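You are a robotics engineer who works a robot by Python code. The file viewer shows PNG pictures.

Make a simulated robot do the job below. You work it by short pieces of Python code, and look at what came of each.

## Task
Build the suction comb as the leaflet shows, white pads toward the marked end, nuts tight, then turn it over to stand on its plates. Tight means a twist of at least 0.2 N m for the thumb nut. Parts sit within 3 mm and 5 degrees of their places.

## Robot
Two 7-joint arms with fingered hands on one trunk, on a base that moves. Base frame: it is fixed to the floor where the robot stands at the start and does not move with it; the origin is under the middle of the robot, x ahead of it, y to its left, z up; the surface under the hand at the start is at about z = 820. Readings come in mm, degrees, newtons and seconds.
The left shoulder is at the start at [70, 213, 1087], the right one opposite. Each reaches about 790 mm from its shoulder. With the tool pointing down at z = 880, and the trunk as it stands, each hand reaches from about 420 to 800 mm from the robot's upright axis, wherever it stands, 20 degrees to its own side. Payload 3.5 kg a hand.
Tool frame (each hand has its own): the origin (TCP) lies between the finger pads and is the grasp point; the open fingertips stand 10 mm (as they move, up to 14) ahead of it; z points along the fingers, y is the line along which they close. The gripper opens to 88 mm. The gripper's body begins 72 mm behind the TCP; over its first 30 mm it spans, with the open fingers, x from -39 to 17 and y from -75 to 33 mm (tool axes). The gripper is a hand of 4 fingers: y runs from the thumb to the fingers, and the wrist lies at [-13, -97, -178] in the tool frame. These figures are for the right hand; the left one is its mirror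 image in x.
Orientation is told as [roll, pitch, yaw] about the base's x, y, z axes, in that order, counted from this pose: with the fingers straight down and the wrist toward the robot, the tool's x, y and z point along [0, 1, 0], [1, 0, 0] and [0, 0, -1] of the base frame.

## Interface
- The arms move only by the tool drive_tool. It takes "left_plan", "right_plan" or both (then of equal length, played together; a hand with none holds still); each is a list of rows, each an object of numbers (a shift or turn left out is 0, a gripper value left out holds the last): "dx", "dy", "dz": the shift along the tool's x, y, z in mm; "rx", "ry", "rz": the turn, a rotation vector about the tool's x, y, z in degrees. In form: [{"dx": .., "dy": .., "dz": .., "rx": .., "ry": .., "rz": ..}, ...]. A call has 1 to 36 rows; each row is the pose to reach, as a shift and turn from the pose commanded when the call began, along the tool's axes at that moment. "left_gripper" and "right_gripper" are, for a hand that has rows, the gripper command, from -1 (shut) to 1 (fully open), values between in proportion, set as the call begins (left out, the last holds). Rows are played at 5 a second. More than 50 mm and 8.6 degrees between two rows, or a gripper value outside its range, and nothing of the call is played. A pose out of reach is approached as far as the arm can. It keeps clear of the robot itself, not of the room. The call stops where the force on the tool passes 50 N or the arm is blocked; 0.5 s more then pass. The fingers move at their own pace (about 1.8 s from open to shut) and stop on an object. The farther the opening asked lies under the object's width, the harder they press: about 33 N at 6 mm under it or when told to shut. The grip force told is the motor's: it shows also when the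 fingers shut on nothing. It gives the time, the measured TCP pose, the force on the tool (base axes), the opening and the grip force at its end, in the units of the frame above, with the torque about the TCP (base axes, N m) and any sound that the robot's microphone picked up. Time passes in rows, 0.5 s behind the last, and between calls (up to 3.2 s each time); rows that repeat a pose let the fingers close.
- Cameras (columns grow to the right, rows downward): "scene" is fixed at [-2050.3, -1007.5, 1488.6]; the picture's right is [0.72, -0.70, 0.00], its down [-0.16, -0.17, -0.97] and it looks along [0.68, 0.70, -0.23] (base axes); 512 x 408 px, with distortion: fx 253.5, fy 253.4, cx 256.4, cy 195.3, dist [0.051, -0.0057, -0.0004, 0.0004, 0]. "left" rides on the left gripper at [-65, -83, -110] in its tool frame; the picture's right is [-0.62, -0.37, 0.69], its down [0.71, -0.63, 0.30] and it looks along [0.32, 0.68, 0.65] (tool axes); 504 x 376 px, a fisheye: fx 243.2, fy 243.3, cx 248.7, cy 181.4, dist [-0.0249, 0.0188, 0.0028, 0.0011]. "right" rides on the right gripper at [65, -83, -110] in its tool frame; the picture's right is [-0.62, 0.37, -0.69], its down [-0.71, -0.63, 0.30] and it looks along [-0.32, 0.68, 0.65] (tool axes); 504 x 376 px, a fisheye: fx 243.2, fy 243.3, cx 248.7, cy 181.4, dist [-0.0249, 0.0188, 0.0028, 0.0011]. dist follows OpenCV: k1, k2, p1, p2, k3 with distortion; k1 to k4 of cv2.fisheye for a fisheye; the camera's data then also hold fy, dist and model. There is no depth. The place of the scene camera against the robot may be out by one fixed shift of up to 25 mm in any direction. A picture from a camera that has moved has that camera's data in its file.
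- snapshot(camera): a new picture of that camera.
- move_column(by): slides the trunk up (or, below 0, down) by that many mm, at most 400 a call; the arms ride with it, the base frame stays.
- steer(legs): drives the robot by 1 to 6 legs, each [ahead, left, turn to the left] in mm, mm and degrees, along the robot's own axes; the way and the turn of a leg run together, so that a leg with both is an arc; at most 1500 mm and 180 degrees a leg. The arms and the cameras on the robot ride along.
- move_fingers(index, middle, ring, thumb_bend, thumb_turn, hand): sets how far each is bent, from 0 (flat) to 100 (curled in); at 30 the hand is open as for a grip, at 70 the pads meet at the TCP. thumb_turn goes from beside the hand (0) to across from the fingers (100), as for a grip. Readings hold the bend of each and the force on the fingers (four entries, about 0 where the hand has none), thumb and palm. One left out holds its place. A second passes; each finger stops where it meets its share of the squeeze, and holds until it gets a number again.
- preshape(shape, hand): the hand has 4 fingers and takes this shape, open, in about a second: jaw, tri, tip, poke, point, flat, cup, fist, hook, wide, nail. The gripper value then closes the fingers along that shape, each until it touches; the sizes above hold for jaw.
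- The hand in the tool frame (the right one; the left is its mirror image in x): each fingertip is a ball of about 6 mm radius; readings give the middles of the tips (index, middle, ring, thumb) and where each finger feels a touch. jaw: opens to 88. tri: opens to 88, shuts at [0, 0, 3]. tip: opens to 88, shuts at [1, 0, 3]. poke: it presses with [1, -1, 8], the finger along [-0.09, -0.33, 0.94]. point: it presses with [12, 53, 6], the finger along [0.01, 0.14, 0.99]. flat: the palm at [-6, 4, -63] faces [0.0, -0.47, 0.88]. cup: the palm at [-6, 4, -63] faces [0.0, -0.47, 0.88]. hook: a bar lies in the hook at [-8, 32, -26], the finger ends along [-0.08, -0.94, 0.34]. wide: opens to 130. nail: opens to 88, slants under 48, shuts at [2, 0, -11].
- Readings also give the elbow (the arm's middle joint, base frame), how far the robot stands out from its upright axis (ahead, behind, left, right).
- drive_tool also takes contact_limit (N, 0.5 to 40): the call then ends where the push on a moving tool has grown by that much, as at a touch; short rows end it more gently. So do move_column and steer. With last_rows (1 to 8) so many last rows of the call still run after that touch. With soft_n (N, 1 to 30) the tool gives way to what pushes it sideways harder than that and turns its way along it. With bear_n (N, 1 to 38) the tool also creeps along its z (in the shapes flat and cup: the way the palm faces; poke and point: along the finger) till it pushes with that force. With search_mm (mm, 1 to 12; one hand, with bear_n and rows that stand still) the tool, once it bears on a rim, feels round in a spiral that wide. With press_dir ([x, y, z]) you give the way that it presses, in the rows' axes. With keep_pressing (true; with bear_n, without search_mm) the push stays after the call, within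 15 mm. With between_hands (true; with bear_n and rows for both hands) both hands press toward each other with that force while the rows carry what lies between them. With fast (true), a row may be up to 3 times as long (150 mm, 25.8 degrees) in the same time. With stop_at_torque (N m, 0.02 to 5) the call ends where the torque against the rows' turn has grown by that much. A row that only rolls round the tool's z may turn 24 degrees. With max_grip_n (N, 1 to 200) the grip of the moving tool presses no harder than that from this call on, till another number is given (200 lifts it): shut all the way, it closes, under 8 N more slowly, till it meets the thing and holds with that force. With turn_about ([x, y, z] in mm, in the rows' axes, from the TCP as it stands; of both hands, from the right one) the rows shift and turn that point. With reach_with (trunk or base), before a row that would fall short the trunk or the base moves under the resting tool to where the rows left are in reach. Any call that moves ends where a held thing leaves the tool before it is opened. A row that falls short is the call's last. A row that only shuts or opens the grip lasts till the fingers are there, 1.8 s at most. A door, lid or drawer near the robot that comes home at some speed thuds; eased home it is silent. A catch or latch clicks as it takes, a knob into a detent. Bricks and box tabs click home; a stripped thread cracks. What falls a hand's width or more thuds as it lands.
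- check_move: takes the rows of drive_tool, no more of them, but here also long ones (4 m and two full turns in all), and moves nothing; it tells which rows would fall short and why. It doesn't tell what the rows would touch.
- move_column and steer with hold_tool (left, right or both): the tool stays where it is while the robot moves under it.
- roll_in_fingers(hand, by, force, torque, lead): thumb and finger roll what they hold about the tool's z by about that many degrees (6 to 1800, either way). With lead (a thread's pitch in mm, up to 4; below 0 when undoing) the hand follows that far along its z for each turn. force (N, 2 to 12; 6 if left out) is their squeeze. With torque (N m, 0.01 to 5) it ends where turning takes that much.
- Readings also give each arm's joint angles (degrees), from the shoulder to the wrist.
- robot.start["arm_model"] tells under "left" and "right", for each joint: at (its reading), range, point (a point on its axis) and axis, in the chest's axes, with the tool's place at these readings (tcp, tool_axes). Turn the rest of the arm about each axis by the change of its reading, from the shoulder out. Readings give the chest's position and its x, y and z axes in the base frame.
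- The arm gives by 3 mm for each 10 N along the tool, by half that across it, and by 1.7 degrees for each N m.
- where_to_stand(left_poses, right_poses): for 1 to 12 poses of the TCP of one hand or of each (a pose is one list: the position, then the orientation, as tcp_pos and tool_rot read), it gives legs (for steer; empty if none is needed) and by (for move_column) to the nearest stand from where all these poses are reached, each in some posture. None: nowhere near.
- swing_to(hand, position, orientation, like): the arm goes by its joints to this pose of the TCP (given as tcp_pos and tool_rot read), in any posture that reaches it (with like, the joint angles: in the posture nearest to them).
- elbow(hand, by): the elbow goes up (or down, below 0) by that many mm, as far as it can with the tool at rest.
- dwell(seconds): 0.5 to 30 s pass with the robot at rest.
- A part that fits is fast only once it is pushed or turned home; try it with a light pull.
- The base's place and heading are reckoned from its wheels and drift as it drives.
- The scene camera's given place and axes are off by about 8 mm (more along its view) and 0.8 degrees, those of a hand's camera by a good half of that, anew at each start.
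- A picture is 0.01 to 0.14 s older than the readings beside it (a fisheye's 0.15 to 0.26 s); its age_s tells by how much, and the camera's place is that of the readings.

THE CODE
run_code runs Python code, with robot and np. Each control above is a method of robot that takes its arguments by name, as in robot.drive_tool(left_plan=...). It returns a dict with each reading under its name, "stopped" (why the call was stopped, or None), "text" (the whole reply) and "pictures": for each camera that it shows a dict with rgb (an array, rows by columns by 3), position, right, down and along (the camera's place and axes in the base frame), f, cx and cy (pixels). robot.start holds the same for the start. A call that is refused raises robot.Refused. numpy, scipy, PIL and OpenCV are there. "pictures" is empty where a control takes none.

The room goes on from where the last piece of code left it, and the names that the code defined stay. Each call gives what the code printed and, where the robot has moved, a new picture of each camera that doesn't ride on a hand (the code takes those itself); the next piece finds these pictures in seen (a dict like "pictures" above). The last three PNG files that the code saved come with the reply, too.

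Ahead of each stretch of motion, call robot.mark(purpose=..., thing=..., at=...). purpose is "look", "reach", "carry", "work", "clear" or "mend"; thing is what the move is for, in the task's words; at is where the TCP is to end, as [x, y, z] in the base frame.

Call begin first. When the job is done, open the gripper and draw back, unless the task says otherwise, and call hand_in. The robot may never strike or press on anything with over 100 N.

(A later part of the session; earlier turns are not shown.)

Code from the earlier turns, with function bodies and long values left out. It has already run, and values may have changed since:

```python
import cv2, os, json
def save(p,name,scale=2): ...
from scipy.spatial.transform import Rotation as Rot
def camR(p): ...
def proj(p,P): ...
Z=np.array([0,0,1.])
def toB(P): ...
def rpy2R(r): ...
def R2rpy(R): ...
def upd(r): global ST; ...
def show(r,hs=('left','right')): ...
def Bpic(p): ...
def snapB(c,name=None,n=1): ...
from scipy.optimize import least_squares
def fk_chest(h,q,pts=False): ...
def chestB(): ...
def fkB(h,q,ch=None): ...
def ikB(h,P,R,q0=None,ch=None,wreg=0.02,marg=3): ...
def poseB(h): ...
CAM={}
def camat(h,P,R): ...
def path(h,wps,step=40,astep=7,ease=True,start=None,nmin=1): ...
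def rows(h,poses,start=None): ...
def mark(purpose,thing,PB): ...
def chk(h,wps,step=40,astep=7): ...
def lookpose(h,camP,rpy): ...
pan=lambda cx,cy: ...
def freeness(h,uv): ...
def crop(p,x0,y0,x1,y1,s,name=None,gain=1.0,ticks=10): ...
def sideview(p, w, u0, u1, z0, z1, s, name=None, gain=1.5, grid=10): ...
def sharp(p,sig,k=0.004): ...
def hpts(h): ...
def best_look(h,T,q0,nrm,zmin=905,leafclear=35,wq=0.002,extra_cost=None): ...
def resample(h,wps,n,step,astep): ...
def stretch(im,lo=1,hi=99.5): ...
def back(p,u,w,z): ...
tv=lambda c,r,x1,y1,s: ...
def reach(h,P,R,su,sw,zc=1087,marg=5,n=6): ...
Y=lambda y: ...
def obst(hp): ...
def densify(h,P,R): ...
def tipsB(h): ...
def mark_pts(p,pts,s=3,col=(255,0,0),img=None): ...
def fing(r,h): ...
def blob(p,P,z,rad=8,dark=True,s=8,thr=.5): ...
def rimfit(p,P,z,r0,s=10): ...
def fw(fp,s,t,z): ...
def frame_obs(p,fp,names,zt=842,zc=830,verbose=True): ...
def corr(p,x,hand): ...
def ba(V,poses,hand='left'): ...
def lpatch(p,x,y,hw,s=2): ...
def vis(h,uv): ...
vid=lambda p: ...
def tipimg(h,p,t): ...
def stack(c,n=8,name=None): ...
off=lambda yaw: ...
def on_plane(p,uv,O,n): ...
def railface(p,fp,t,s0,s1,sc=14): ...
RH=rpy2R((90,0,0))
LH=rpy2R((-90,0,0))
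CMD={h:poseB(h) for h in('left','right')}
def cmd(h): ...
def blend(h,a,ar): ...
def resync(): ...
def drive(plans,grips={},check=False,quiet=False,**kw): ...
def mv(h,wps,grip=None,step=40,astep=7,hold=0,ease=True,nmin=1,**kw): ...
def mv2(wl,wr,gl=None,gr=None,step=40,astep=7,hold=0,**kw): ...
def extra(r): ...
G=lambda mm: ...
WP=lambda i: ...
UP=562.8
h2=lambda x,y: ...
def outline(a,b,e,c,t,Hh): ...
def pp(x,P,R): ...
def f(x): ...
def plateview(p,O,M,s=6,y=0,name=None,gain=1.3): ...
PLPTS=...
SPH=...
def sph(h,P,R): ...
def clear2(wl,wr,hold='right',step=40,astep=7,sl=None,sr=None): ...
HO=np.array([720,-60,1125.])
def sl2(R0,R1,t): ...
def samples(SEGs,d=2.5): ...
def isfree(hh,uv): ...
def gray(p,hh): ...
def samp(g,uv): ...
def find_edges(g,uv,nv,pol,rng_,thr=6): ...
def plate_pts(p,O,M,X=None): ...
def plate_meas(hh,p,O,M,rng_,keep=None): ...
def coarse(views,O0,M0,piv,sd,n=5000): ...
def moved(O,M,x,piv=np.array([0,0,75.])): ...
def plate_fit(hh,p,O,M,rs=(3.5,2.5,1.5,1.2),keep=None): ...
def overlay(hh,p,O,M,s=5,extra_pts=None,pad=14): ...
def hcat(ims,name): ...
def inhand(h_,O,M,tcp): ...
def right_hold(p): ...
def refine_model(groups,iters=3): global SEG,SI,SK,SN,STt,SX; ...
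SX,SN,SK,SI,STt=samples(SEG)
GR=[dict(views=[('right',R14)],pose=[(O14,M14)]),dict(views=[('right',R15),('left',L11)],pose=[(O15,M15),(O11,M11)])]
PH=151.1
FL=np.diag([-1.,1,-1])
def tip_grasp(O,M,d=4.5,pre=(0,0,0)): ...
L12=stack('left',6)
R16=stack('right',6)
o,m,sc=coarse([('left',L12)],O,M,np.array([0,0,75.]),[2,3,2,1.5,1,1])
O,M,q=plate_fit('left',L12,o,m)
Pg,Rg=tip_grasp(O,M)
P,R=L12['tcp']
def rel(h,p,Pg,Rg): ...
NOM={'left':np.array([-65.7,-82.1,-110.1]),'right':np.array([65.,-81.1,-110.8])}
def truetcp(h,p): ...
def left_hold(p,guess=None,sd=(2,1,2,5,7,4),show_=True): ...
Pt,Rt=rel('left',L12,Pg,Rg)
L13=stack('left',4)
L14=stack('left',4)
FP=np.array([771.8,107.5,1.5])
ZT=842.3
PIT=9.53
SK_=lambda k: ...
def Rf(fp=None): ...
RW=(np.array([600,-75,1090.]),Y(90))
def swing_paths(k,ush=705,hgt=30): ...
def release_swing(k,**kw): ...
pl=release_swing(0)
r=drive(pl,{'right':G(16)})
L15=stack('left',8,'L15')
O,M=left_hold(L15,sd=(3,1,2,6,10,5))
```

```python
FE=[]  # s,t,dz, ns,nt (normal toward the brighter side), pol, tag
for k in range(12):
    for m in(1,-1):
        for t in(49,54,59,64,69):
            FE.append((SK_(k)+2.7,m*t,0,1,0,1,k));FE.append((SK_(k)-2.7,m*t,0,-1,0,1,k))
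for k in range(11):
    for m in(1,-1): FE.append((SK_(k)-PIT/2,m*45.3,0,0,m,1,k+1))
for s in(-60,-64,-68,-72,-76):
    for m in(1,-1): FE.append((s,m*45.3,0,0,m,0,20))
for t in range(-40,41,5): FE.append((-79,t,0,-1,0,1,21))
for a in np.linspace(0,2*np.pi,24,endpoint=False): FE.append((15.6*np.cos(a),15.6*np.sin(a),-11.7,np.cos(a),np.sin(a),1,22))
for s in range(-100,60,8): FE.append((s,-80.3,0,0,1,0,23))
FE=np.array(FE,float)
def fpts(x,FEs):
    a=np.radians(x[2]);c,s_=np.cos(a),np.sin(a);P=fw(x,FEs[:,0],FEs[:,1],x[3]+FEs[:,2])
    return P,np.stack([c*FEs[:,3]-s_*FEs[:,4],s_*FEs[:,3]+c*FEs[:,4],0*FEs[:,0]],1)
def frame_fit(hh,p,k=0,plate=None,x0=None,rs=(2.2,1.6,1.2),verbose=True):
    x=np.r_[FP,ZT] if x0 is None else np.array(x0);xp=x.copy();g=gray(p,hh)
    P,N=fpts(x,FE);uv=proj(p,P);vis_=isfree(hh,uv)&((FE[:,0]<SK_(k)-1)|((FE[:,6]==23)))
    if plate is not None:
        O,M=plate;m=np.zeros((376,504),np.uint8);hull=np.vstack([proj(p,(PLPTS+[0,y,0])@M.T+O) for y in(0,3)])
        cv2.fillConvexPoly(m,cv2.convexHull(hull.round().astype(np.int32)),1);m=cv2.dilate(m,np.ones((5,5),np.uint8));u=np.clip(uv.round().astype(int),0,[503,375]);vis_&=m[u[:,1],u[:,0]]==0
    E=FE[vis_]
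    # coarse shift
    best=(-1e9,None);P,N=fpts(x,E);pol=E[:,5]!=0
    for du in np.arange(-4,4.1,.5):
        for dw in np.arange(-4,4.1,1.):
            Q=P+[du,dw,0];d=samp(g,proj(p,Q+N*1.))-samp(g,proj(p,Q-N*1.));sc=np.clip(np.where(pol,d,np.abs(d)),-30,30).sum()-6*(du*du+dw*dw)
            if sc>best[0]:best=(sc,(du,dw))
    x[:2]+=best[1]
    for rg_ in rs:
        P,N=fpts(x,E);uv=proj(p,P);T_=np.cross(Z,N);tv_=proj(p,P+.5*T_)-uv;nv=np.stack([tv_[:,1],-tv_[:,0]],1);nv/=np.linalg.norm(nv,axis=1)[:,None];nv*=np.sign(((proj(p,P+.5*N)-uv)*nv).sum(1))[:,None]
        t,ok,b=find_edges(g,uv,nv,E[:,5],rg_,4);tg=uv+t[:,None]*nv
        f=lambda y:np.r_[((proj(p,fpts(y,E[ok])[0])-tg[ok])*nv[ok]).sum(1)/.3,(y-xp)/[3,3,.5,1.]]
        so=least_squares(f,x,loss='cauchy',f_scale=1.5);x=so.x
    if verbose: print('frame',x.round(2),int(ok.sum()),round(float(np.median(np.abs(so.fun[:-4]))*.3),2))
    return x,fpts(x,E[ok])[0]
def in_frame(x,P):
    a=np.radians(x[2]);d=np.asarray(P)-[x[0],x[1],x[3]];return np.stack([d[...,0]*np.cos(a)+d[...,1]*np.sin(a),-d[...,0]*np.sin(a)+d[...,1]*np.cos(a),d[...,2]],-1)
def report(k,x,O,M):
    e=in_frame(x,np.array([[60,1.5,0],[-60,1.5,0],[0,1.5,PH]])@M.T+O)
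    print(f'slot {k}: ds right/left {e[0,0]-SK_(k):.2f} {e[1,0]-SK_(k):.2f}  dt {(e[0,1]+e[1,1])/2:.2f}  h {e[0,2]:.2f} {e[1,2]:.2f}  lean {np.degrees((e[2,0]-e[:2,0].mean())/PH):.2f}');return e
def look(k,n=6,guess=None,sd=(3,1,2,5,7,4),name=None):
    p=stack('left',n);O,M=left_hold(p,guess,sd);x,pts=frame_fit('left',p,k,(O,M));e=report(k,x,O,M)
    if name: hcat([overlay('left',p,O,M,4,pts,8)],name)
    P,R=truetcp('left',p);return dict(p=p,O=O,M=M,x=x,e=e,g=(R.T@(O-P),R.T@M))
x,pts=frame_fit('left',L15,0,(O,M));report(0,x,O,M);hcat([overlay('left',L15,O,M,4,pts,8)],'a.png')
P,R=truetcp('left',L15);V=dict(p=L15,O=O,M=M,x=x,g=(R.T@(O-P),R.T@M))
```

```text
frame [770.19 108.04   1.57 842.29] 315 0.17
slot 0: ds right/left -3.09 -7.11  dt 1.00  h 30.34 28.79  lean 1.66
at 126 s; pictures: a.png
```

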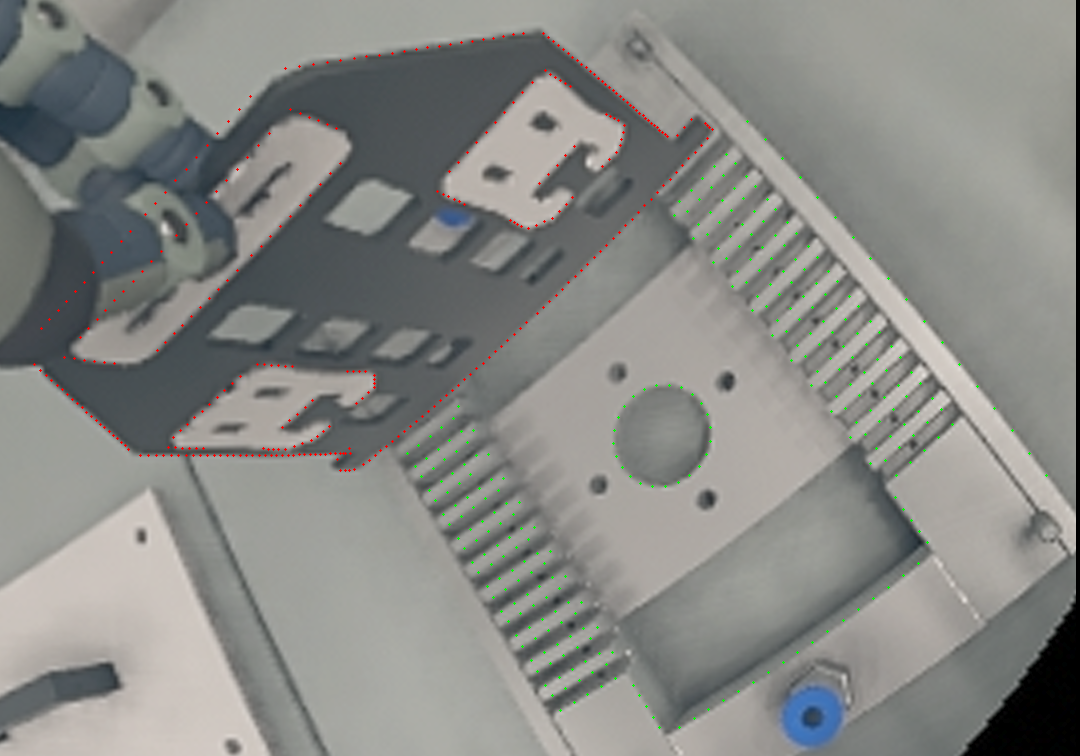

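```python
def plate_target(k,x,hgt,lean=0,ds=0):
    a=np.radians(x[2]);es=np.array([np.cos(a),np.sin(a),0]);et=np.array([-np.sin(a),np.cos(a),0])
    Mt=Rot.from_rotvec(et*np.radians(lean)).as_matrix()@np.array([-et,es,Z]).T
    return fw(x,SK_(k)+ds,0,x[3]+hgt)-Mt@[0,1.5,0],Mt
def hand_for(V,Ot,Mt):
    Rg=Mt@V['g'][1].T;return rel('left',V['p'],Ot-Rg@V['g'][0],Rg)
Pt,Rt=hand_for(V,*plate_target(0,V['x'],4))
mark('carry','the first plate',Pt-[0,0,15])
r=mv('left',[(Pt,Rt)],step=9,astep=1.5,hold=1);fing(r,'left')
V=look(0,guess=V['g'],sd=(1,1,1,3,3,3),name='a.png')
```

```text
t 127.7 stopped None
left B [826.7 106.7 996.1] rpyB [ 0.6 -1.8 -0.5] F [ 0.8 -0.6 -0.9] T [ 0.01  0.03 -0.01] open 0.0 grip 21.6 q [119.7, 15.7, 69.1, 73.9, 65.4, 2.5, -31.0]
   > left_touch: [[-6.2, -0.4, 3.0], [8.2, 0.8, 2.1], -, [0.6, -3.0, 1.9]]
  tips [[-6.3, 2.7, 3.1], [6.9, 3.8, 3.2], [20.6, -2.5, -54.5], [1.8, -6.4, 1.8]] ff [8.7, 10.4, 0.1, 0.0, 19.1, 0.0] bend [70.0, 71.0, 100.0, 68.0, 100.0]
L fit 77 (253, 0.15) tip edge in hand [ 5.  -0.9 -0.4] turn [ 6.  -1.9  3.2]
frame [771.07 108.17   1.48 839.92] 287 0.17
slot 0: ds right/left -15.53 -5.27  dt -2.24  h 6.81 3.68  lean 4.37
at 128 s; pictures: scene, a.png
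```

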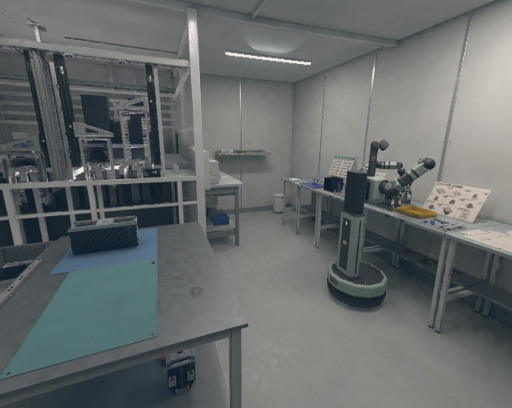

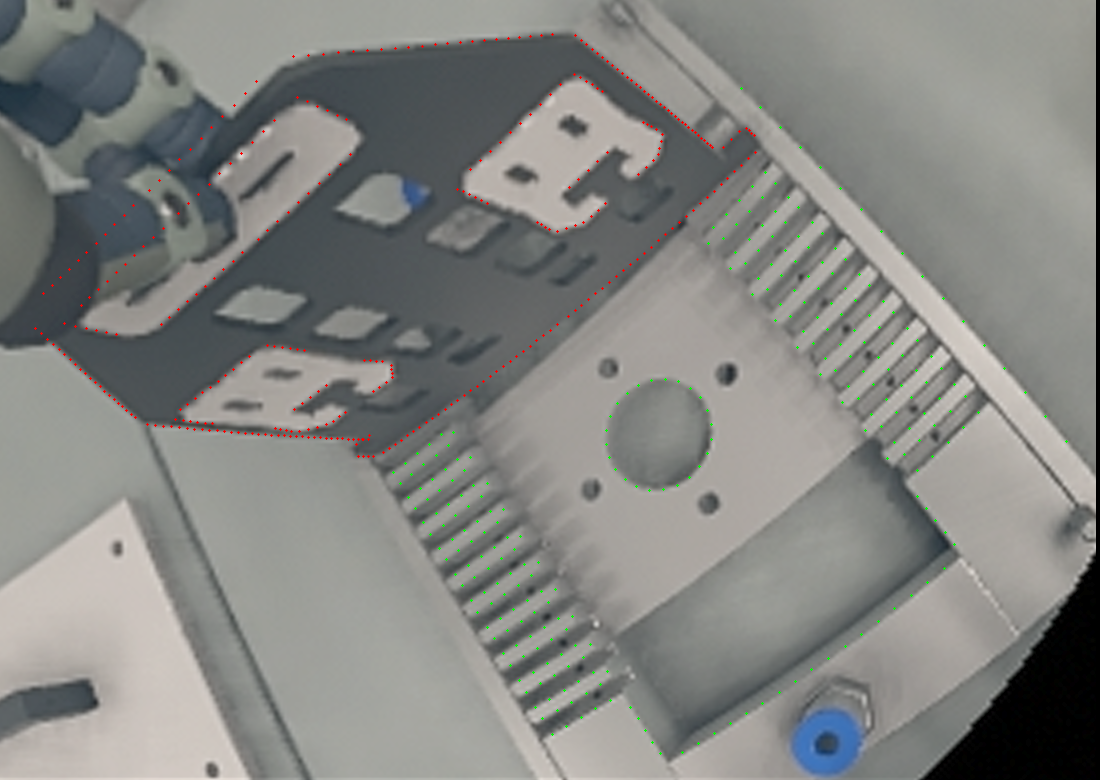

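```python
def watch(n,dt=.5):
    global V
    for i in range(n):
        r=upd(robot.dwell(seconds=dt));p=stack('left',2);O,M=left_hold(p,V['g'],(1,1,1,3,2,3));P,R=truetcp('left',p);V['g']=(R.T@(O-P),R.T@M)
        print('    t',r['time_s'],[r['left_fingertips'][j] for j in(0,1,3)],[r['left_finger forces'][j] for j in(0,1,4)],r['left_finger_force'],r['left_bend'])
watch(6)
```

```text
L fit 80 (253, 0.14) tip edge in hand [ 4.9 -0.7 -0.4] turn [ 6.2 -1.8  2.9]
    t 128.2 [[-6.3, 2.7, 3.1], [6.9, 3.8, 3.2], [1.8, -6.4, 1.8]] [8.8, 10.3, 19.2] 21.7 [70.0, 71.0, 100.0, 68.0, 100.0]
L fit 82 (252, 0.14) tip edge in hand [ 4.9 -0.7 -0.4] turn [ 6.2 -1.8  2.9]
    t 128.8 [[-6.3, 2.7, 3.1], [6.9, 3.8, 3.2], [1.8, -6.4, 1.8]] [8.8, 10.3, 19.1] 21.6 [70.0, 71.0, 100.0, 68.0, 100.0]
L fit 80 (252, 0.15) tip edge in hand [ 4.9 -0.7 -0.4] turn [ 6.2 -1.8  2.9]
    t 129.3 [[-6.3, 2.7, 3.1], [8.3, 4.6, 3.5], [0.4, -6.6, 1.1]] [9.1, 9.8, 18.9] 21.4 [70.0, 71.0, 100.0, 68.0, 100.0]
L fit 84 (272, 0.18) tip edge in hand [ 5.1 -0.4 -0.4] turn [ 7.7 -2.   0.8]
    t 129.8 [[-8.1, 3.0, 2.6], [8.3, 4.6, 3.5], [0.4, -6.6, 1.1]] [9.4, 9.9, 19.2] 21.8 [70.0, 71.0, 100.0, 68.0, 100.0]
L fit 84 (270, 0.17) tip edge in hand [ 5.  -0.5 -0.4] turn [ 7.6 -2.   0.8]
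    t 130.3 [[-8.1, 3.0, 2.6], [8.3, 4.6, 3.5], [0.4, -6.6, 1.1]] [9.3, 9.8, 19.3] 22.1 [70.0, 71.0, 100.0, 68.0, 100.0]
L fit 83 (269, 0.18) tip edge in hand [ 5.  -0.5 -0.4] turn [ 7.6 -2.   0.8]
    t 130.8 [[-8.1, 3.0, 2.6], [8.3, 4.6, 3.5], [0.4, -6.6, 1.1]] [9.4, 9.9, 19.3] 21.8 [70.0, 71.0, 100.0, 68.0, 100.0]
at 131 s; pictures: scene
```

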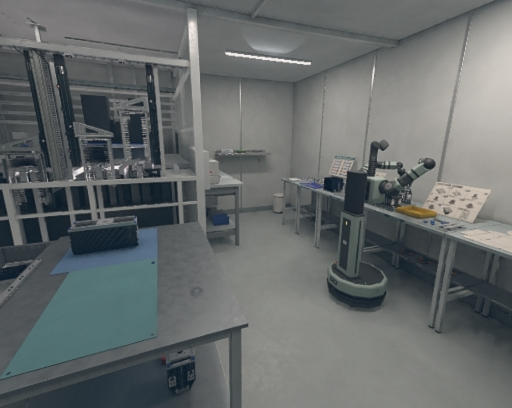

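```python
r=mv('left',[cmd('left')],max_grip_n=10,quiet=True)
watch(8)
```

```text
L fit 82 (249, 0.16) tip edge in hand [ 4.2 -1.  -0.4] turn [ 6.7 -2.3  1.4]
    t 131.9 [[-7.4, 4.2, 4.4], [8.6, 3.3, 3.3], [0.0, -7.3, 1.7]] [4.2, 5.0, 9.0] 10.0 [70.0, 71.0, 100.0, 68.0, 100.0]
L fit 84 (261, 0.13) tip edge in hand [ 4.2 -1.4 -0.2] turn [ 5.9 -0.6  0.1]
    t 132.4 [[-7.4, 4.2, 4.4], [8.3, 4.3, 3.3], [0.0, -7.3, 1.7]] [3.9, 4.3, 8.3] 9.9 [70.0, 71.0, 100.0, 68.0, 100.0]
L fit 85 (261, 0.14) tip edge in hand [ 4.3 -1.4 -0.1] turn [ 5.9 -0.9  0.1]
    t 132.9 [[-7.4, 4.2, 4.4], [8.3, 4.3, 3.3], [0.0, -7.3, 1.7]] [4.0, 4.3, 8.4] 10.4 [70.0, 71.0, 100.0, 68.0, 100.0]
L fit 85 (261, 0.15) tip edge in hand [ 4.3 -1.4 -0.1] turn [ 5.9 -1.   0. ]
    t 133.4 [[-7.4, 4.2, 4.4], [8.3, 4.3, 3.3], [0.0, -7.3, 1.7]] [4.0, 4.3, 8.2] 9.6 [70.0, 71.0, 100.0, 68.0, 100.0]
L fit 81 (258, 0.14) tip edge in hand [ 4.3 -1.4 -0.1] turn [ 5.9 -1.   0.1]
    t 133.9 [[-7.4, 4.2, 4.4], [8.3, 4.3, 3.3], [0.0, -7.3, 1.7]] [4.1, 4.3, 8.2] 10.3 [70.0, 71.0, 100.0, 68.0, 100.0]
L fit 81 (258, 0.13) tip edge in hand [ 4.2 -1.4 -0.1] turn [ 5.9 -0.9  0.1]
    t 134.4 [[-7.4, 4.2, 4.4], [8.3, 4.3, 3.3], [0.0, -7.3, 1.7]] [4.0, 4.3, 8.3] 10.4 [70.0, 71.0, 100.0, 68.0, 100.0]
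L fit 84 (259, 0.14) tip edge in hand [ 4.2 -1.4 -0.1] turn [ 5.9 -0.9  0.1]
    t 134.9 [[-7.4, 4.2, 4.4], [8.3, 4.3, 3.3], [0.0, -7.3, 1.7]] [4.0, 4.3, 8.3] 9.7 [70.0, 71.0, 100.0, 68.0, 100.0]
L fit 80 (259, 0.14) tip edge in hand [ 4.3 -1.4 -0.1] turn [ 5.9 -0.9  0.1]
    t 135.4 [[-7.4, 4.2, 4.4], [8.3, 4.3, 3.3], [0.0, -7.3, 1.7]] [4.1, 4.3, 8.3] 9.8 [70.0, 71.0, 100.0, 68.0, 100.0]
at 135 s; pictures: scene
```

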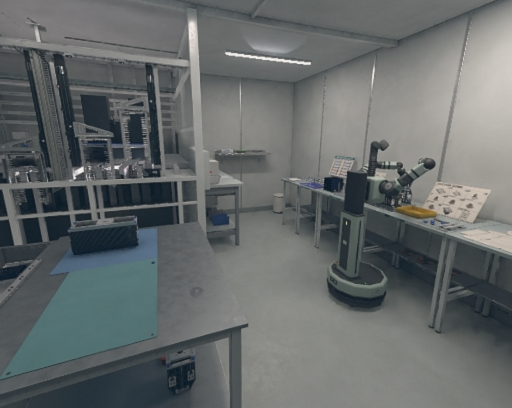

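```python
V=look(0,4,guess=V['g'],sd=(1,1,1,2,2,2))
Pt,Rt=hand_for(V,*plate_target(0,V['x'],3))
mark('carry','the first plate',Pt-[0,0,15])
r=mv('left',[(Pt,Rt)],step=5,astep=1.5,hold=1)
V=look(0,5,guess=V['g'],sd=(1,1,1,3,3,3),name='a.png')
```

```text
L fit 80 (257, 0.13) tip edge in hand [ 4.3 -1.4 -0.1] turn [ 5.9 -1.   0.1]
frame [770.6  108.18   1.53 840.91] 286 0.16
slot 0: ds right/left -12.05 -8.12  dt -1.22  h 4.36 3.38  lean 4.17
t 137.0 stopped None
left B [826.2 106.6 996.4] rpyB [ 1.  -6.   1.4] F [ 0.3 -0.7 -0.1] T [0.   0.02 0.  ] open 0.4 grip 10.1 q [120.2, 16.8, 68.8, 79.1, 65.0, 8.4, -26.3]
   > left_touch: [[-7.5, -0.4, 3.5], [7.5, -0.2, 3.7], -, [0.1, -2.8, 1.8]]
L fit 78 (282, 0.12) tip edge in hand [ 4.3 -1.3 -0.1] turn [ 6.4 -1.   0. ]
frame [772.63 107.01   1.42 841.61] 299 0.15
slot 0: ds right/left -2.79 -2.51  dt 0.59  h 3.82 3.86  lean 0.45
at 137 s; pictures: scene, a.png
```

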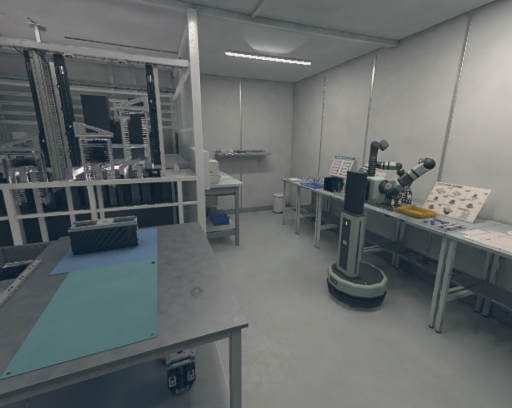

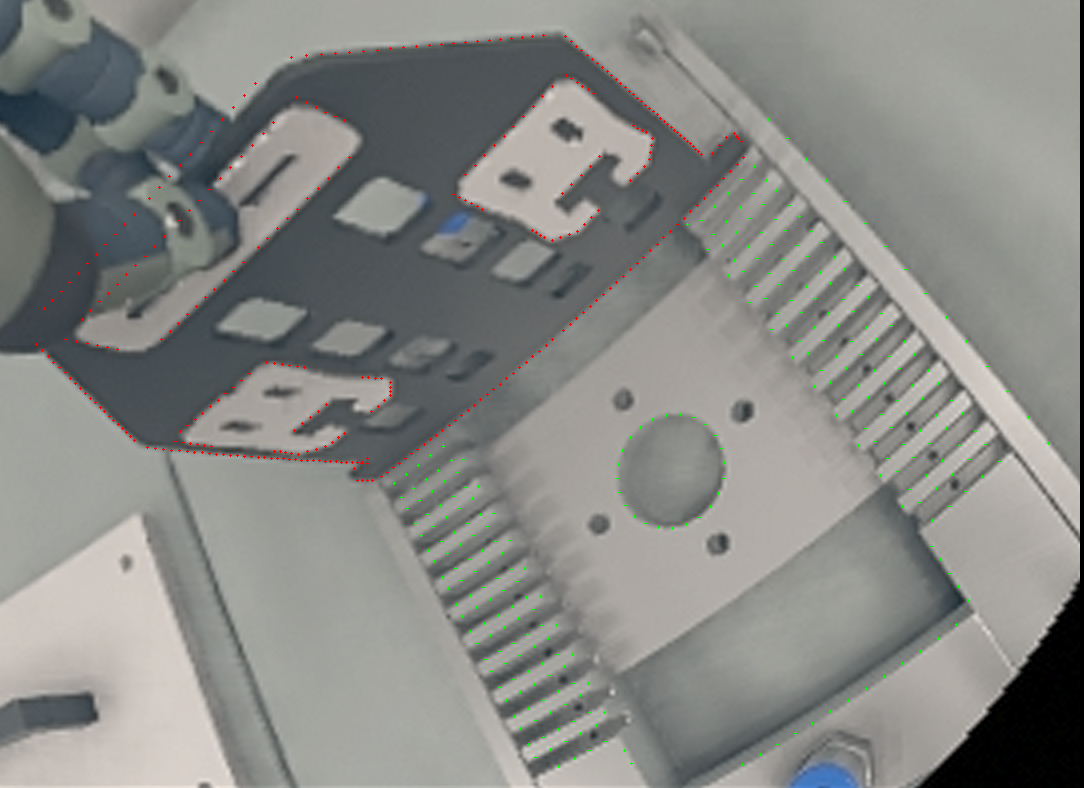

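```python
def nudge(V,k,hgt):
    """shift (and yaw) the hand so the ears come over slot k at that height; the lean stays"""
    e=V['e'];x=V['x'];a=np.radians(x[2]);es=np.array([np.cos(a),np.sin(a),0]);et=np.array([-np.sin(a),np.cos(a),0])
    c=V['O']+V['M']@[0,1.5,0];tgt=fw(x,SK_(k),0,x[3]+hgt+abs(e[0,2]-e[1,2])/2)
    dR=Rot.from_rotvec([0,0,-(e[0,0]-e[1,0])/120]).as_matrix()
    P,R=truetcp('left',V['p']);return rel('left',V['p'],tgt+dR@(P-c),dR@R)
Pt,Rt=nudge(V,0,2)
r=mv('left',[(Pt,Rt)],step=4,hold=1,quiet=True)
V=look(0,5,guess=V['g'],sd=(1,1,1,2,2,2))
if np.abs(V['e'][:2,0]-SK_(0)).max()<1.0:
    Pt,Rt=nudge(V,0,1)
    mark('work','the first plate',Pt-[0,0,13])
    r=mv('left',[(Pt,Rt),(Pt-[0,0,15],Rt)],step=4,ease=False,contact_limit=2.5);fing(r,'left')
    V=look(0,5,guess=V['g'],sd=(1,1,1,2,2,2),name='a.png')
```

```text
L fit 79 (283, 0.17) tip edge in hand [ 4.4 -1.3 -0.2] turn [ 6.5 -1.2  0.1]
frame [771.9  108.51   1.45 839.86] 295 0.16
slot 0: ds right/left -0.84 -0.46  dt -0.99  h 2.77 2.37  lean 0.52
t 139.2 stopped stopped in row 5 (left hand): the force on the tool changed by as much as was asked; the commanded pose now lies on the row's line, as far along as the tool got
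left B [826.6 105.1 982. ] rpyB [ 1.1 -5.8  1.7] F [-2.9 -0.   0.3] T [-0.01  0.01 -0.02] open 0.4 grip 10.2 q [118.9, 16.5, 67.8, 79.2, 64.0, 9.5, -25.5]
   > left_touch: [[-6.6, -0.7, 2.9], [7.5, -0.3, 1.7], -, [0.3, -3.7, 2.9]]
   > heard: snap
  tips [[-7.4, 2.8, 4.5], [8.2, 2.9, 2.9], [20.6, -2.5, -54.5], [0.2, -7.5, 2.4]] ff [3.5, 3.6, 0.0, 0.1, 9.8, 0.1] bend [70.0, 71.0, 100.0, 68.0, 100.0]
L fit 75 (268, 0.14) tip edge in hand [ 4.4 -2.1 -0.3] turn [ 6.1 -1.1  0.4]
frame [770.27 108.23   1.51 841.84] 281 0.15
slot 0: ds right/left -0.28 -0.33  dt -0.34  h -10.64 -10.71  lean 0.34
at 139 s; pictures: scene, a.png
```

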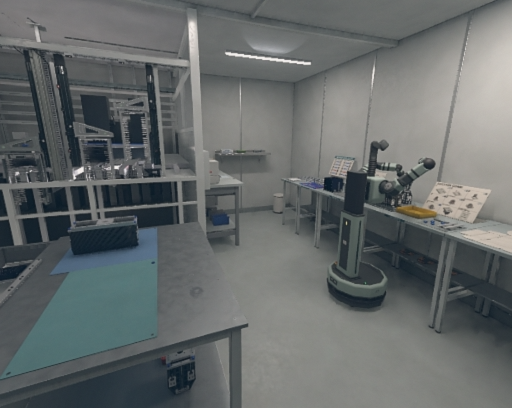

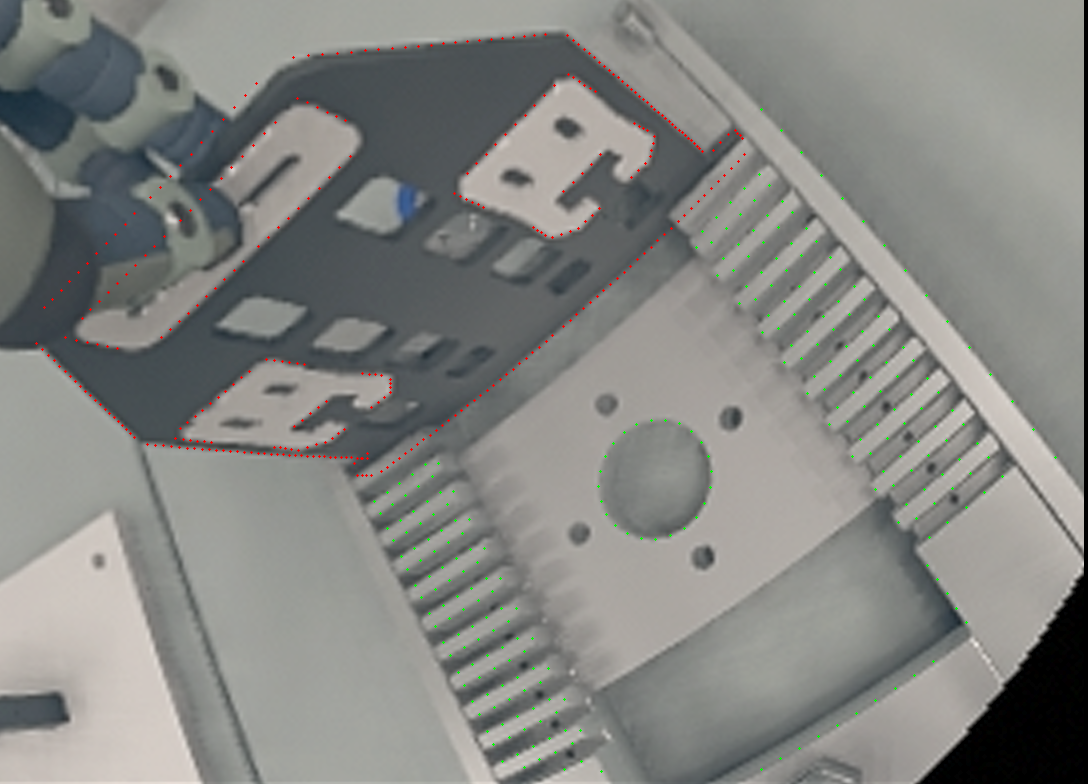

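```python
FP=np.array([771.2,107.9,1.5]);ZT=841.5
P,R=cmd('left')
mark('work','the first plate',P+[0,0,1.5])
r=mv('left',[(P+[0,0,3],R)],step=1,ease=False,contact_limit=3);fing(r,'left')
V=look(0,4,guess=V['g'],sd=(1,1,1,2,2,2))
def out_and_in(i,check=False):
    P,R=cmd('left');wait=(np.array([735,max(WP(i)+100,165),1130.]),LH)
    wl=[(P+[-2,0,28],R),((P[0]*.5+368,(P[1]+wait[0][1])/2,1095),sl2(R,LH,.45)),wait]
    Pr,Rr=cmd('right');pre=np.array([UP,WP(i)+1.0,992])
    wr=[(Pr*.65+pre*.35+[0,0,10],Rr),(pre+[0,-8,30],Y(90)),(pre,Y(90))]
    return wl,wr
wl,wr=out_and_in(10);print(clear2(wl,wr,None)[0]);mv2(wl,wr,check=True)
```

```text
t 140.1 stopped None
left B [826.4 106.  982.8] rpyB [ 1.3 -5.6  1.7] F [-3.8 -1.   0.2] T [-0.02  0.03 -0.04] open 0.4 grip 10.3 q [119.1, 16.5, 67.8, 79.2, 64.1, 9.2, -25.6]
   > left_touch: [[-7.2, -0.4, 3.3], [6.0, -1.9, 3.0], -, [0.2, -4.3, 3.3]]
  tips [[-7.4, 2.8, 4.5], [6.7, 3.3, 3.5], [20.6, -2.5, -54.5], [0.2, -7.5, 2.4]] ff [3.1, 2.5, 0.0, 0.0, 9.0, 0.0] bend [70.0, 71.0, 100.0, 68.0, 100.0]
L fit 75 (269, 0.13) tip edge in hand [ 4.1 -2.4  0. ] turn [ 5.8 -1.1  0.3]
frame [770.66 108.53   1.51 842.18] 281 0.14
slot 0: ds right/left -0.35 -0.36  dt -0.35  h -10.55 -10.60  lean 0.28
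[ 79  76  82  93 107 123 140 151 155 151 146 142 138 139 146 149]
every row is in reach
at 140 s; pictures: scene
```

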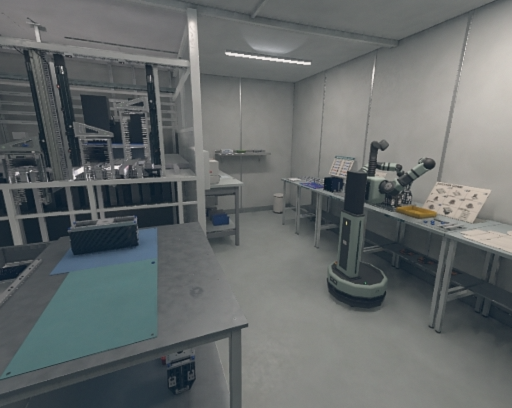

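```python
mark('clear','the first plate',wl[-1][0])
r=mv('left',[cmd('left')],grip=G(12),quiet=True)
mark('reach','the second plate',wr[-1][0])
r=upd(robot.preshape(shape='tri',hand='right'))
r=mv2(wl,wr,gl=G(24),gr=G(10),hold=1);fing(r,'right')
def rack_look(i,name=None):
    p=stack('right',4);keep=(SX[:,1]<13)&(SK==0)
    O0=np.array([UP,WP(i)-1.5,976.8]);best=None
    for dw in(-2,0,2):
        O,M=O0+[0,dw,0],Y(90)
        for rg_ in(3,2,1.2):
            Q,tg,nv,ok=plate_meas('right',p,O,M,rg_,keep)
            f=lambda x:np.r_[((proj(p,Q[ok]@moved(O,M,x,np.zeros(3))[1].T+moved(O,M,x,np.zeros(3))[0])-tg[ok])*nv[ok]).sum(1)/.25,x/[4,4,4,.3,.3,.3]]
            so=least_squares(f,np.zeros(6),loss='cauchy',f_scale=1.5);O,M=moved(O,M,so.x,np.zeros(3))
        sc=(np.abs(so.fun[:-6])<1.5).sum()
        if best is None or sc>best[0]: best=(sc,O,M)
    sc,O,M=best;print('rack',i,sc,(O+M@[0,1.5,0]).round(1),'expected',WP(i))
    if name: hcat([overlay('right',p,O,M,3)],name)
    return p,O,M
p,O,M=rack_look(10,'a.png')
```

```text
t 147.1 stopped None
left B [ 735.4  316.7 1130.5] rpyB [-89.7  -0.    0.2] F [-0.1 -0.  -0.3] T [-0.01 -0.    0.01] open 25.8 grip 0.0 q [94.3, 80.5, 91.5, 90.0, 5.4, -43.0, 0.4]
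right B [564.5 214.6 990.8] rpyB [ 0.1  0.2 90. ] F [ 0.2 -0.1  0.9] T [0.01 0.03 0.  ] open 8.7 grip 0.1 q [132.3, -6.3, 65.8, 91.4, 17.6, -26.7, -56.0]
  tips [[7.3, 11.5, 3.8], [-8.0, 11.9, 3.5], [-20.9, -6.2, -46.9], [0.5, -11.4, 3.0]] ff [0.1, 0.0, 0.0, 0.0, 0.0, 0.0] bend [65.0, 65.0, 95.0, 66.0, 100.0]
rack 10 42 [562.2 214.1 977.6] expected 215.4
at 147 s; pictures: scene, a.png
```

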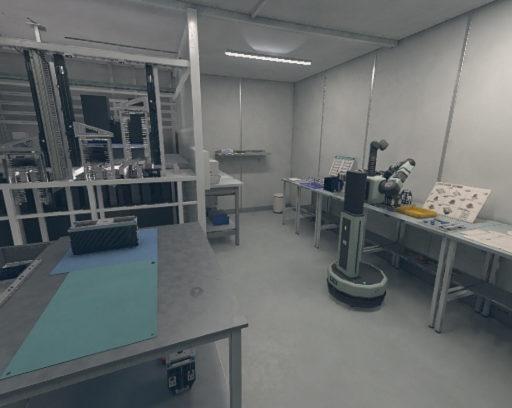

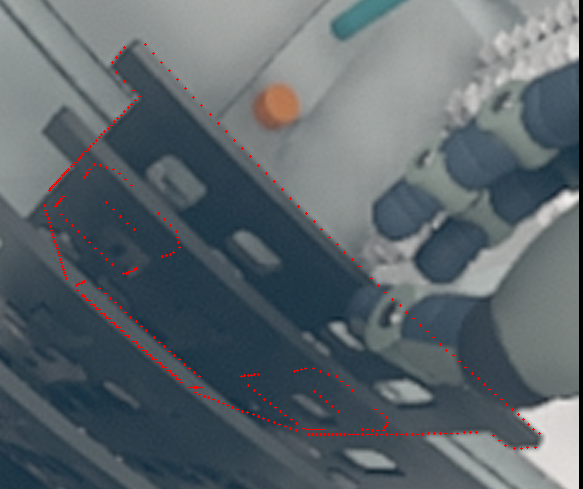

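```python
ORD=['first','second','third','fourth','fifth','sixth','seventh','eighth','ninth','tenth','eleventh','twelfth']
def pick(k,p,O,M,force=20):
    i=11-k;top=O+M@[0,1.5,0];Pt,Rt=rel('right',p,top+[0,1.0,-5.5],Y(90));Rt=cmd('right')[1]
    assert np.linalg.norm(top-[UP,WP(i),977])<6
    mark('reach',f'the {ORD[k]} plate',Pt)
    r=mv('right',[(Pt+[0,0,13],Rt),(Pt,Rt)],step=5,ease=False,contact_limit=3.5,quiet=True)
    if r['stopped']: show(r,('right',));extra(r);raise RuntimeError('touch on the way down')
    r=mv('right',[(Pt+[0,-.7,0],Rt)],grip=-1,hold=2,max_grip_n=force,quiet=True);print('right grip',r['right_finger_force'],r['right_touch'],toB(r['right_wrist_force']).round(1))
    assert r['right_finger forces'][0]>3 and r['right_finger forces'][1]>3 and r['right_finger forces'][4]>8
RHO=RH;LPRE=(HO+[-8,172,-15],rpy2R((-96,0,0)))
def bring(k,check=False):
    P,R=cmd('right');top=np.array([P[0]+4,P[1]+6,1145])
    a=[(P+[0,0,z],R) for z in(6,18,33,52)]
    wr=[(P+[0,6,110],R),(top,sl2(R,RHO,.03)),((top+HO)/2*[1,1,0]+[0,0,1150],sl2(R,RHO,.42)),(HO,RHO)]
    pr_=a+path('right',wr,42,7.5,True,a[-1]);n=len(pr_)
    m=13;pl=[cmd('left')]*(n-m)+path('left',[LPRE],42,7.5,True,CMD['left'],m)
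    pr_+=[pr_[-1]];pl+=[pl[-1]]
    cl=[(np.linalg.norm(((PLPTS-[0,0,8])@b[1].T+b[0])[:,None]-sph('left',*a_)[0][None],axis=2)-SPH[:,3][None]).min() for a_,b in zip(pl,pr_)]
    print(n,'clear of left',np.round(cl).astype(int).tolist())
    assert min(cl)>8 and drive({'left':pl,'right':pr_},check=True)
    if check: return
    mark('carry',f'the {ORD[k]} plate',HO)
    r=drive({'left':pl,'right':pr_},quiet=True);assert not r['stopped'],r['stopped']
    pr2=stack('right',2);O,M=right_hold(pr2)
    pL=stack('left',3);o,m_,sc=coarse([('left',pL)],O,M,np.array([0,0,75.]),[3,4,2,2,2,2]);O,M,q=plate_fit('left',pL,o,m_)
    Pg,Rg=tip_grasp(O,M);P,R=truetcp('left',pL);print('left sees',round(sc),q,(R.T@(Pg-P)).round(1),np.degrees(Rot.from_matrix(R.T@Rg).as_rotvec()).round(1))
    return pL,O,M
pick(1,p,O,M)
pL,O,M=bring(1);hcat([overlay('left',pL,O,M,4,pad=40)],'a.png')
```

```text
right grip 20.4 [[10.1, 0.6, 3.4], [-10.7, 0.9, 1.7], None, [0.6, -1.8, 2.7]] [-1.1 -0.2 -0.1]
24 clear of left [188, 179, 170, 158, 145, 128, 123, 132, 148, 167, 183, 191, 186, 175, 156, 135, 114, 93, 74, 55, 35, 20, 17, 19, 19]
every row is in reach
R fit 84 (292, 0.13) (array([ 1.6, -2.4, -7.8]), array([ 7.5, -5.2, -4.3]))
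left sees 66 (241, 0.23) [ -0.3 -15.1  32.7] [-8.9  0.9  5. ]
at 155 s; pictures: scene, a.png
```

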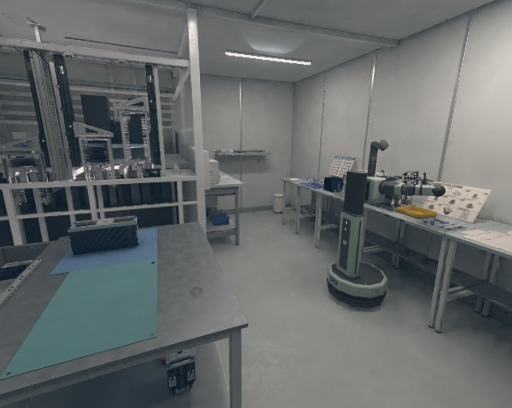

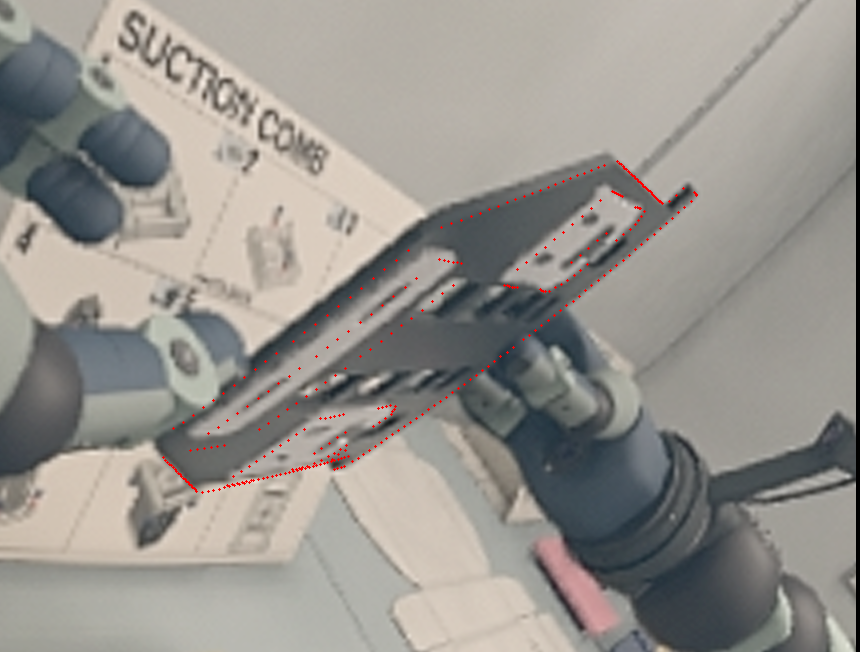

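```python
def see_both():
    pr2=stack('right',2);O0,M0=right_hold(pr2);pL=stack('left',3);best=None
    for t in range(3):
        o,m_=(O0,M0) if t==0 else coarse([('left',pL)],O0,M0,np.array([0,0,75.]),[1.5,1.5,1.2,.5,.5,.5],2000)[:2]
        O,M,q=plate_fit('left',pL,o,m_,rs=(3,2,1.5,1.2));sc=q[0]/max(q[1],.1)
        if best is None or sc>best[0]:best=(sc,O,M,q)
    sc,O,M,q=best;tipd=(O+M@[0,0,PH])-(O0+M0@[0,0,PH])
    Pg,Rg=tip_grasp(O,M);P,R=truetcp('left',pL);print('left sees',q,(R.T@(Pg-P)).round(1),np.degrees(Rot.from_matrix(R.T@Rg).as_rotvec()).round(1),'differs from right by',tipd.round(1))
    return pL,O,M
pL,O,M=see_both()
Pg,Rg=tip_grasp(O,M);Pt,Rt=rel('left',pL,Pg,Rg)
mark('reach','the second plate',Pt)
r=mv('left',[(Pt-Rt[:,2]*20,Rt)],step=12,astep=4,hold=1,quiet=True)
pL,O,M=see_both();hcat([overlay('left',pL,O,M,4,pad=40)],'a.png')
```

```text
R fit 89 (296, 0.13) (array([ 1.6, -2.5, -7.9]), array([ 7.4, -5.2, -4.3]))
left sees (315, 0.23) [ -0.3 -12.5  31.5] [-7.6  0.9  4.7] differs from right by [ 1.  -1.7  2.3]
R fit 90 (299, 0.13) (array([ 1.6, -2.5, -7.8]), array([ 7.6, -5.2, -4.3]))
left sees (294, 0.17) [ 0.7 -0.3 20.2] [-0.5 -0.2  0.2] differs from right by [-0.1 -1.6  0.7]
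at 157 s; pictures: scene, a.png
```

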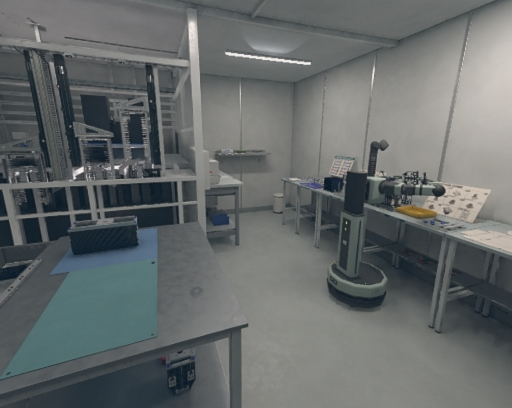

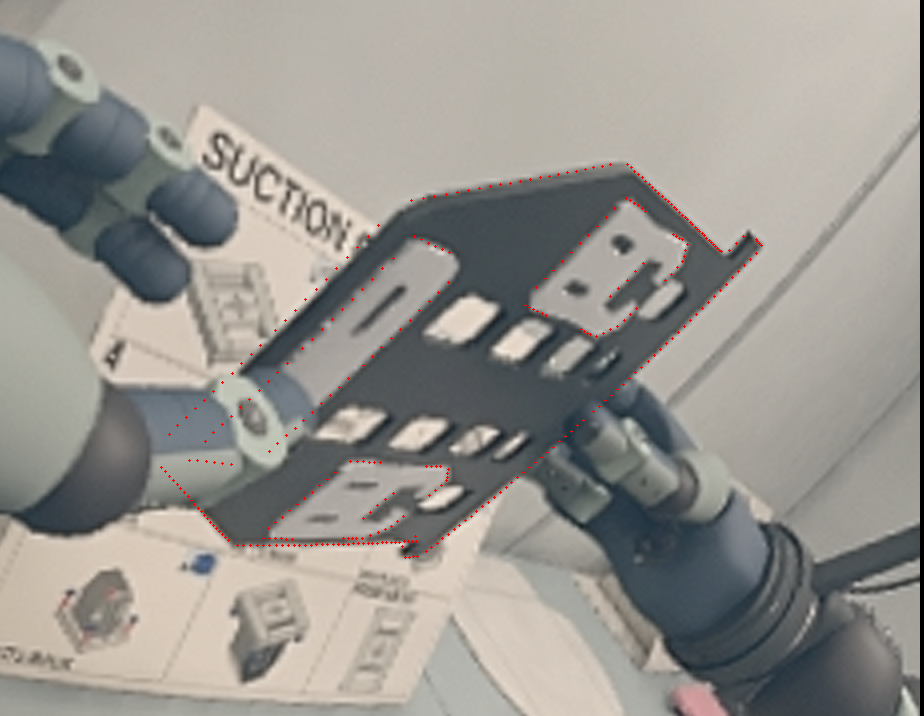

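```python
def take(k,pL,O,M,d=4.3,force=20):
    Pg,Rg=tip_grasp(O,M,d);Pt,Rt=rel('left',pL,Pg,Rg)
    mark('reach',f'the {ORD[k]} plate',Pt)
    r=mv('left',[(Pt-Rt[:,2]*13,Rt),(Pt,Rt)],step=8,astep=3,quiet=True)
    assert not r['stopped']
    p=stack('left',3);O,M=left_hold(p,sd=(3,3,2,2,2,3));Pg,Rg=tip_grasp(O,M,d);Pt,_=rel('left',p,Pg,Rg);P,R=cmd('left');dl=R.T@(Pt-P);print('  last correction',dl.round(1))
    assert np.abs(dl).max()<9 and abs(dl[2])<3.5
    r=mv('left',[(P+R@(dl*[.7,.7,1]),R)],grip=-1,hold=2,max_grip_n=force,quiet=True)
    p=stack('left',3);O,M=left_hold(p,sd=(3,1,2,2,2,3));P,R=truetcp('left',p);tip=R.T@(O+M@[0,1.5,PH]-P)
    print('left grip',r['left_finger_force'],r['left_finger forces'])
    assert -2.8<tip[2]<0.6 and r['left_finger forces'][0]>4 and r['left_finger forces'][1]>4
    return (R.T@(O-P),R.T@M)
GLEAN=np.array([4.,0,0])
def swing_paths(k,ush=None,hgt=22):
    Pl,Rl=cmd('left');Pr,Rr=cmd('right');us=FP[0]+SK_(k);ush=min(712,us-38)
    Re=Rf()@Rot.from_rotvec(np.radians(-GLEAN)).as_matrix()
    end=fw(FP,SK_(k)-(14 if k<10 else 9),0,ZT+hgt+PH)
    wl=[((ush,Pl[1]+22,max(Pl[2],1110)),sl2(Rl,Re,.33)),((max(ush,(ush+end[0])/2-12),108,1068),sl2(Rl,Re,.8)),(end,Re)]
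    wr=[(Pr-Rr[:,2]*55+[0,0,8],Rr),((670,-125,1128),sl2(Rr,RW[1],.45)),RW]
    return wl,wr
def swing(k,g):
    pl=release_swing(k);pts=[PLPTS@(a[1]@g[1]).T+a[0]+a[1]@g[0] for a in pl['left']]
    cl=[(np.linalg.norm(q[:,None]-sph('right',*b)[0][None],axis=2)-SPH[:,3][None]).min() for q,b in zip(pts,pl['right'])]
    fs=[in_frame(np.r_[FP,ZT],q) for q in pts];gap=[min([SK_(k-1)-2.5-a[0] for a in q if a[2]<150]+[99]) for q in fs];rk=[min([a[0]-635 for a in q if a[2]<985]+[99]) for q in pts]
    print('swing: right hand',round(min(cl[4:])),'stack',round(min(gap)),'rack',round(min(rk)),'lowest',round(min(q[:,2].min() for q in pts)))
    assert min(cl[4:])>15 and min(gap)>6 and min(rk)>15 and drive(pl,check=True)
    mark('carry',f'the {ORD[k]} plate',pl['left'][-1][0])
    r=drive(pl,{'right':G(14)},quiet=True);assert not r['stopped'],r['stopped']
    return look(k,3,guess=g,sd=(2,1,1.5,5,7,4),name='a.png')
g=take(1,pL,O,M)
V=swing(1,g)
```

```text
L fit 78 (264, 0.12) tip edge in hand [-0.5  2.  -1.7] turn [ 0.7 -0.3 -0.4]
  last correction [-0.5  1.7 -0.7]
L fit 81 (281, 0.15) tip edge in hand [ 0.2  0.4 -0.8] turn [ 0.6 -0.3 -0.4]
left grip 0.1 [0.2, 0.2, 0.0, 0.0, 0.0, 0.0]
Traceback (most recent call last):
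  File "code84", line 31, in <module>
    g=take(1,pL,O,M)
  File "code84", line 12, in take
    assert -2.8<tip[2]<0.6 and r['left_finger forces'][0]>4 and r['left_finger forces'][1]>4
           ^^^^^^^^^^^^^^^^^^^^^^^^^^^^^^^^^^^^^^^^^^^^^^^^^^^^^^^^^^^^^^^^^^^^^^^^^^^^^^^^^
AssertionError
at 159 s; pictures: scene
```

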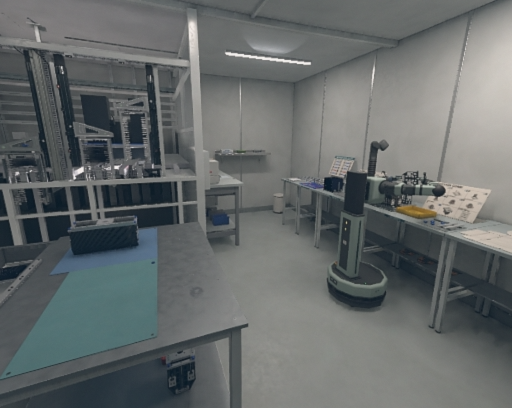

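```python
r=mv('left',[cmd('left')],grip=-1,hold=1,quiet=True);print(r['time_s'],r['left_finger_force'],r['left_finger forces'])
p=stack('left',3);O,M=left_hold(p,sd=(3,1,2,2,2,3));P,R=truetcp('left',p);g=(R.T@(O-P),R.T@M)
assert r['left_finger forces'][0]>4 and r['left_finger forces'][1]>4
V=swing(1,g)
```

```text
159.9 20.3 [8.7, 9.9, 0.0, 0.0, 18.5, 0.1]
L fit 90 (280, 0.14) tip edge in hand [ 0.9 -1.6 -1.8] turn [-0.1 -0.7 -4.4]
swing: right hand 44 stack 8 rack 93 lowest 864
every row is in reach
L fit 75 (266, 0.14) tip edge in hand [ 0.3 -1.2 -1.4] turn [ 2.2 -0.6 -5.7]
frame [771.1  107.61   1.59 840.81] 287 0.12
slot 1: ds right/left -3.77 -15.25  dt -3.71  h 24.64 22.37  lean -1.98
at 166 s; pictures: scene, a.png
```

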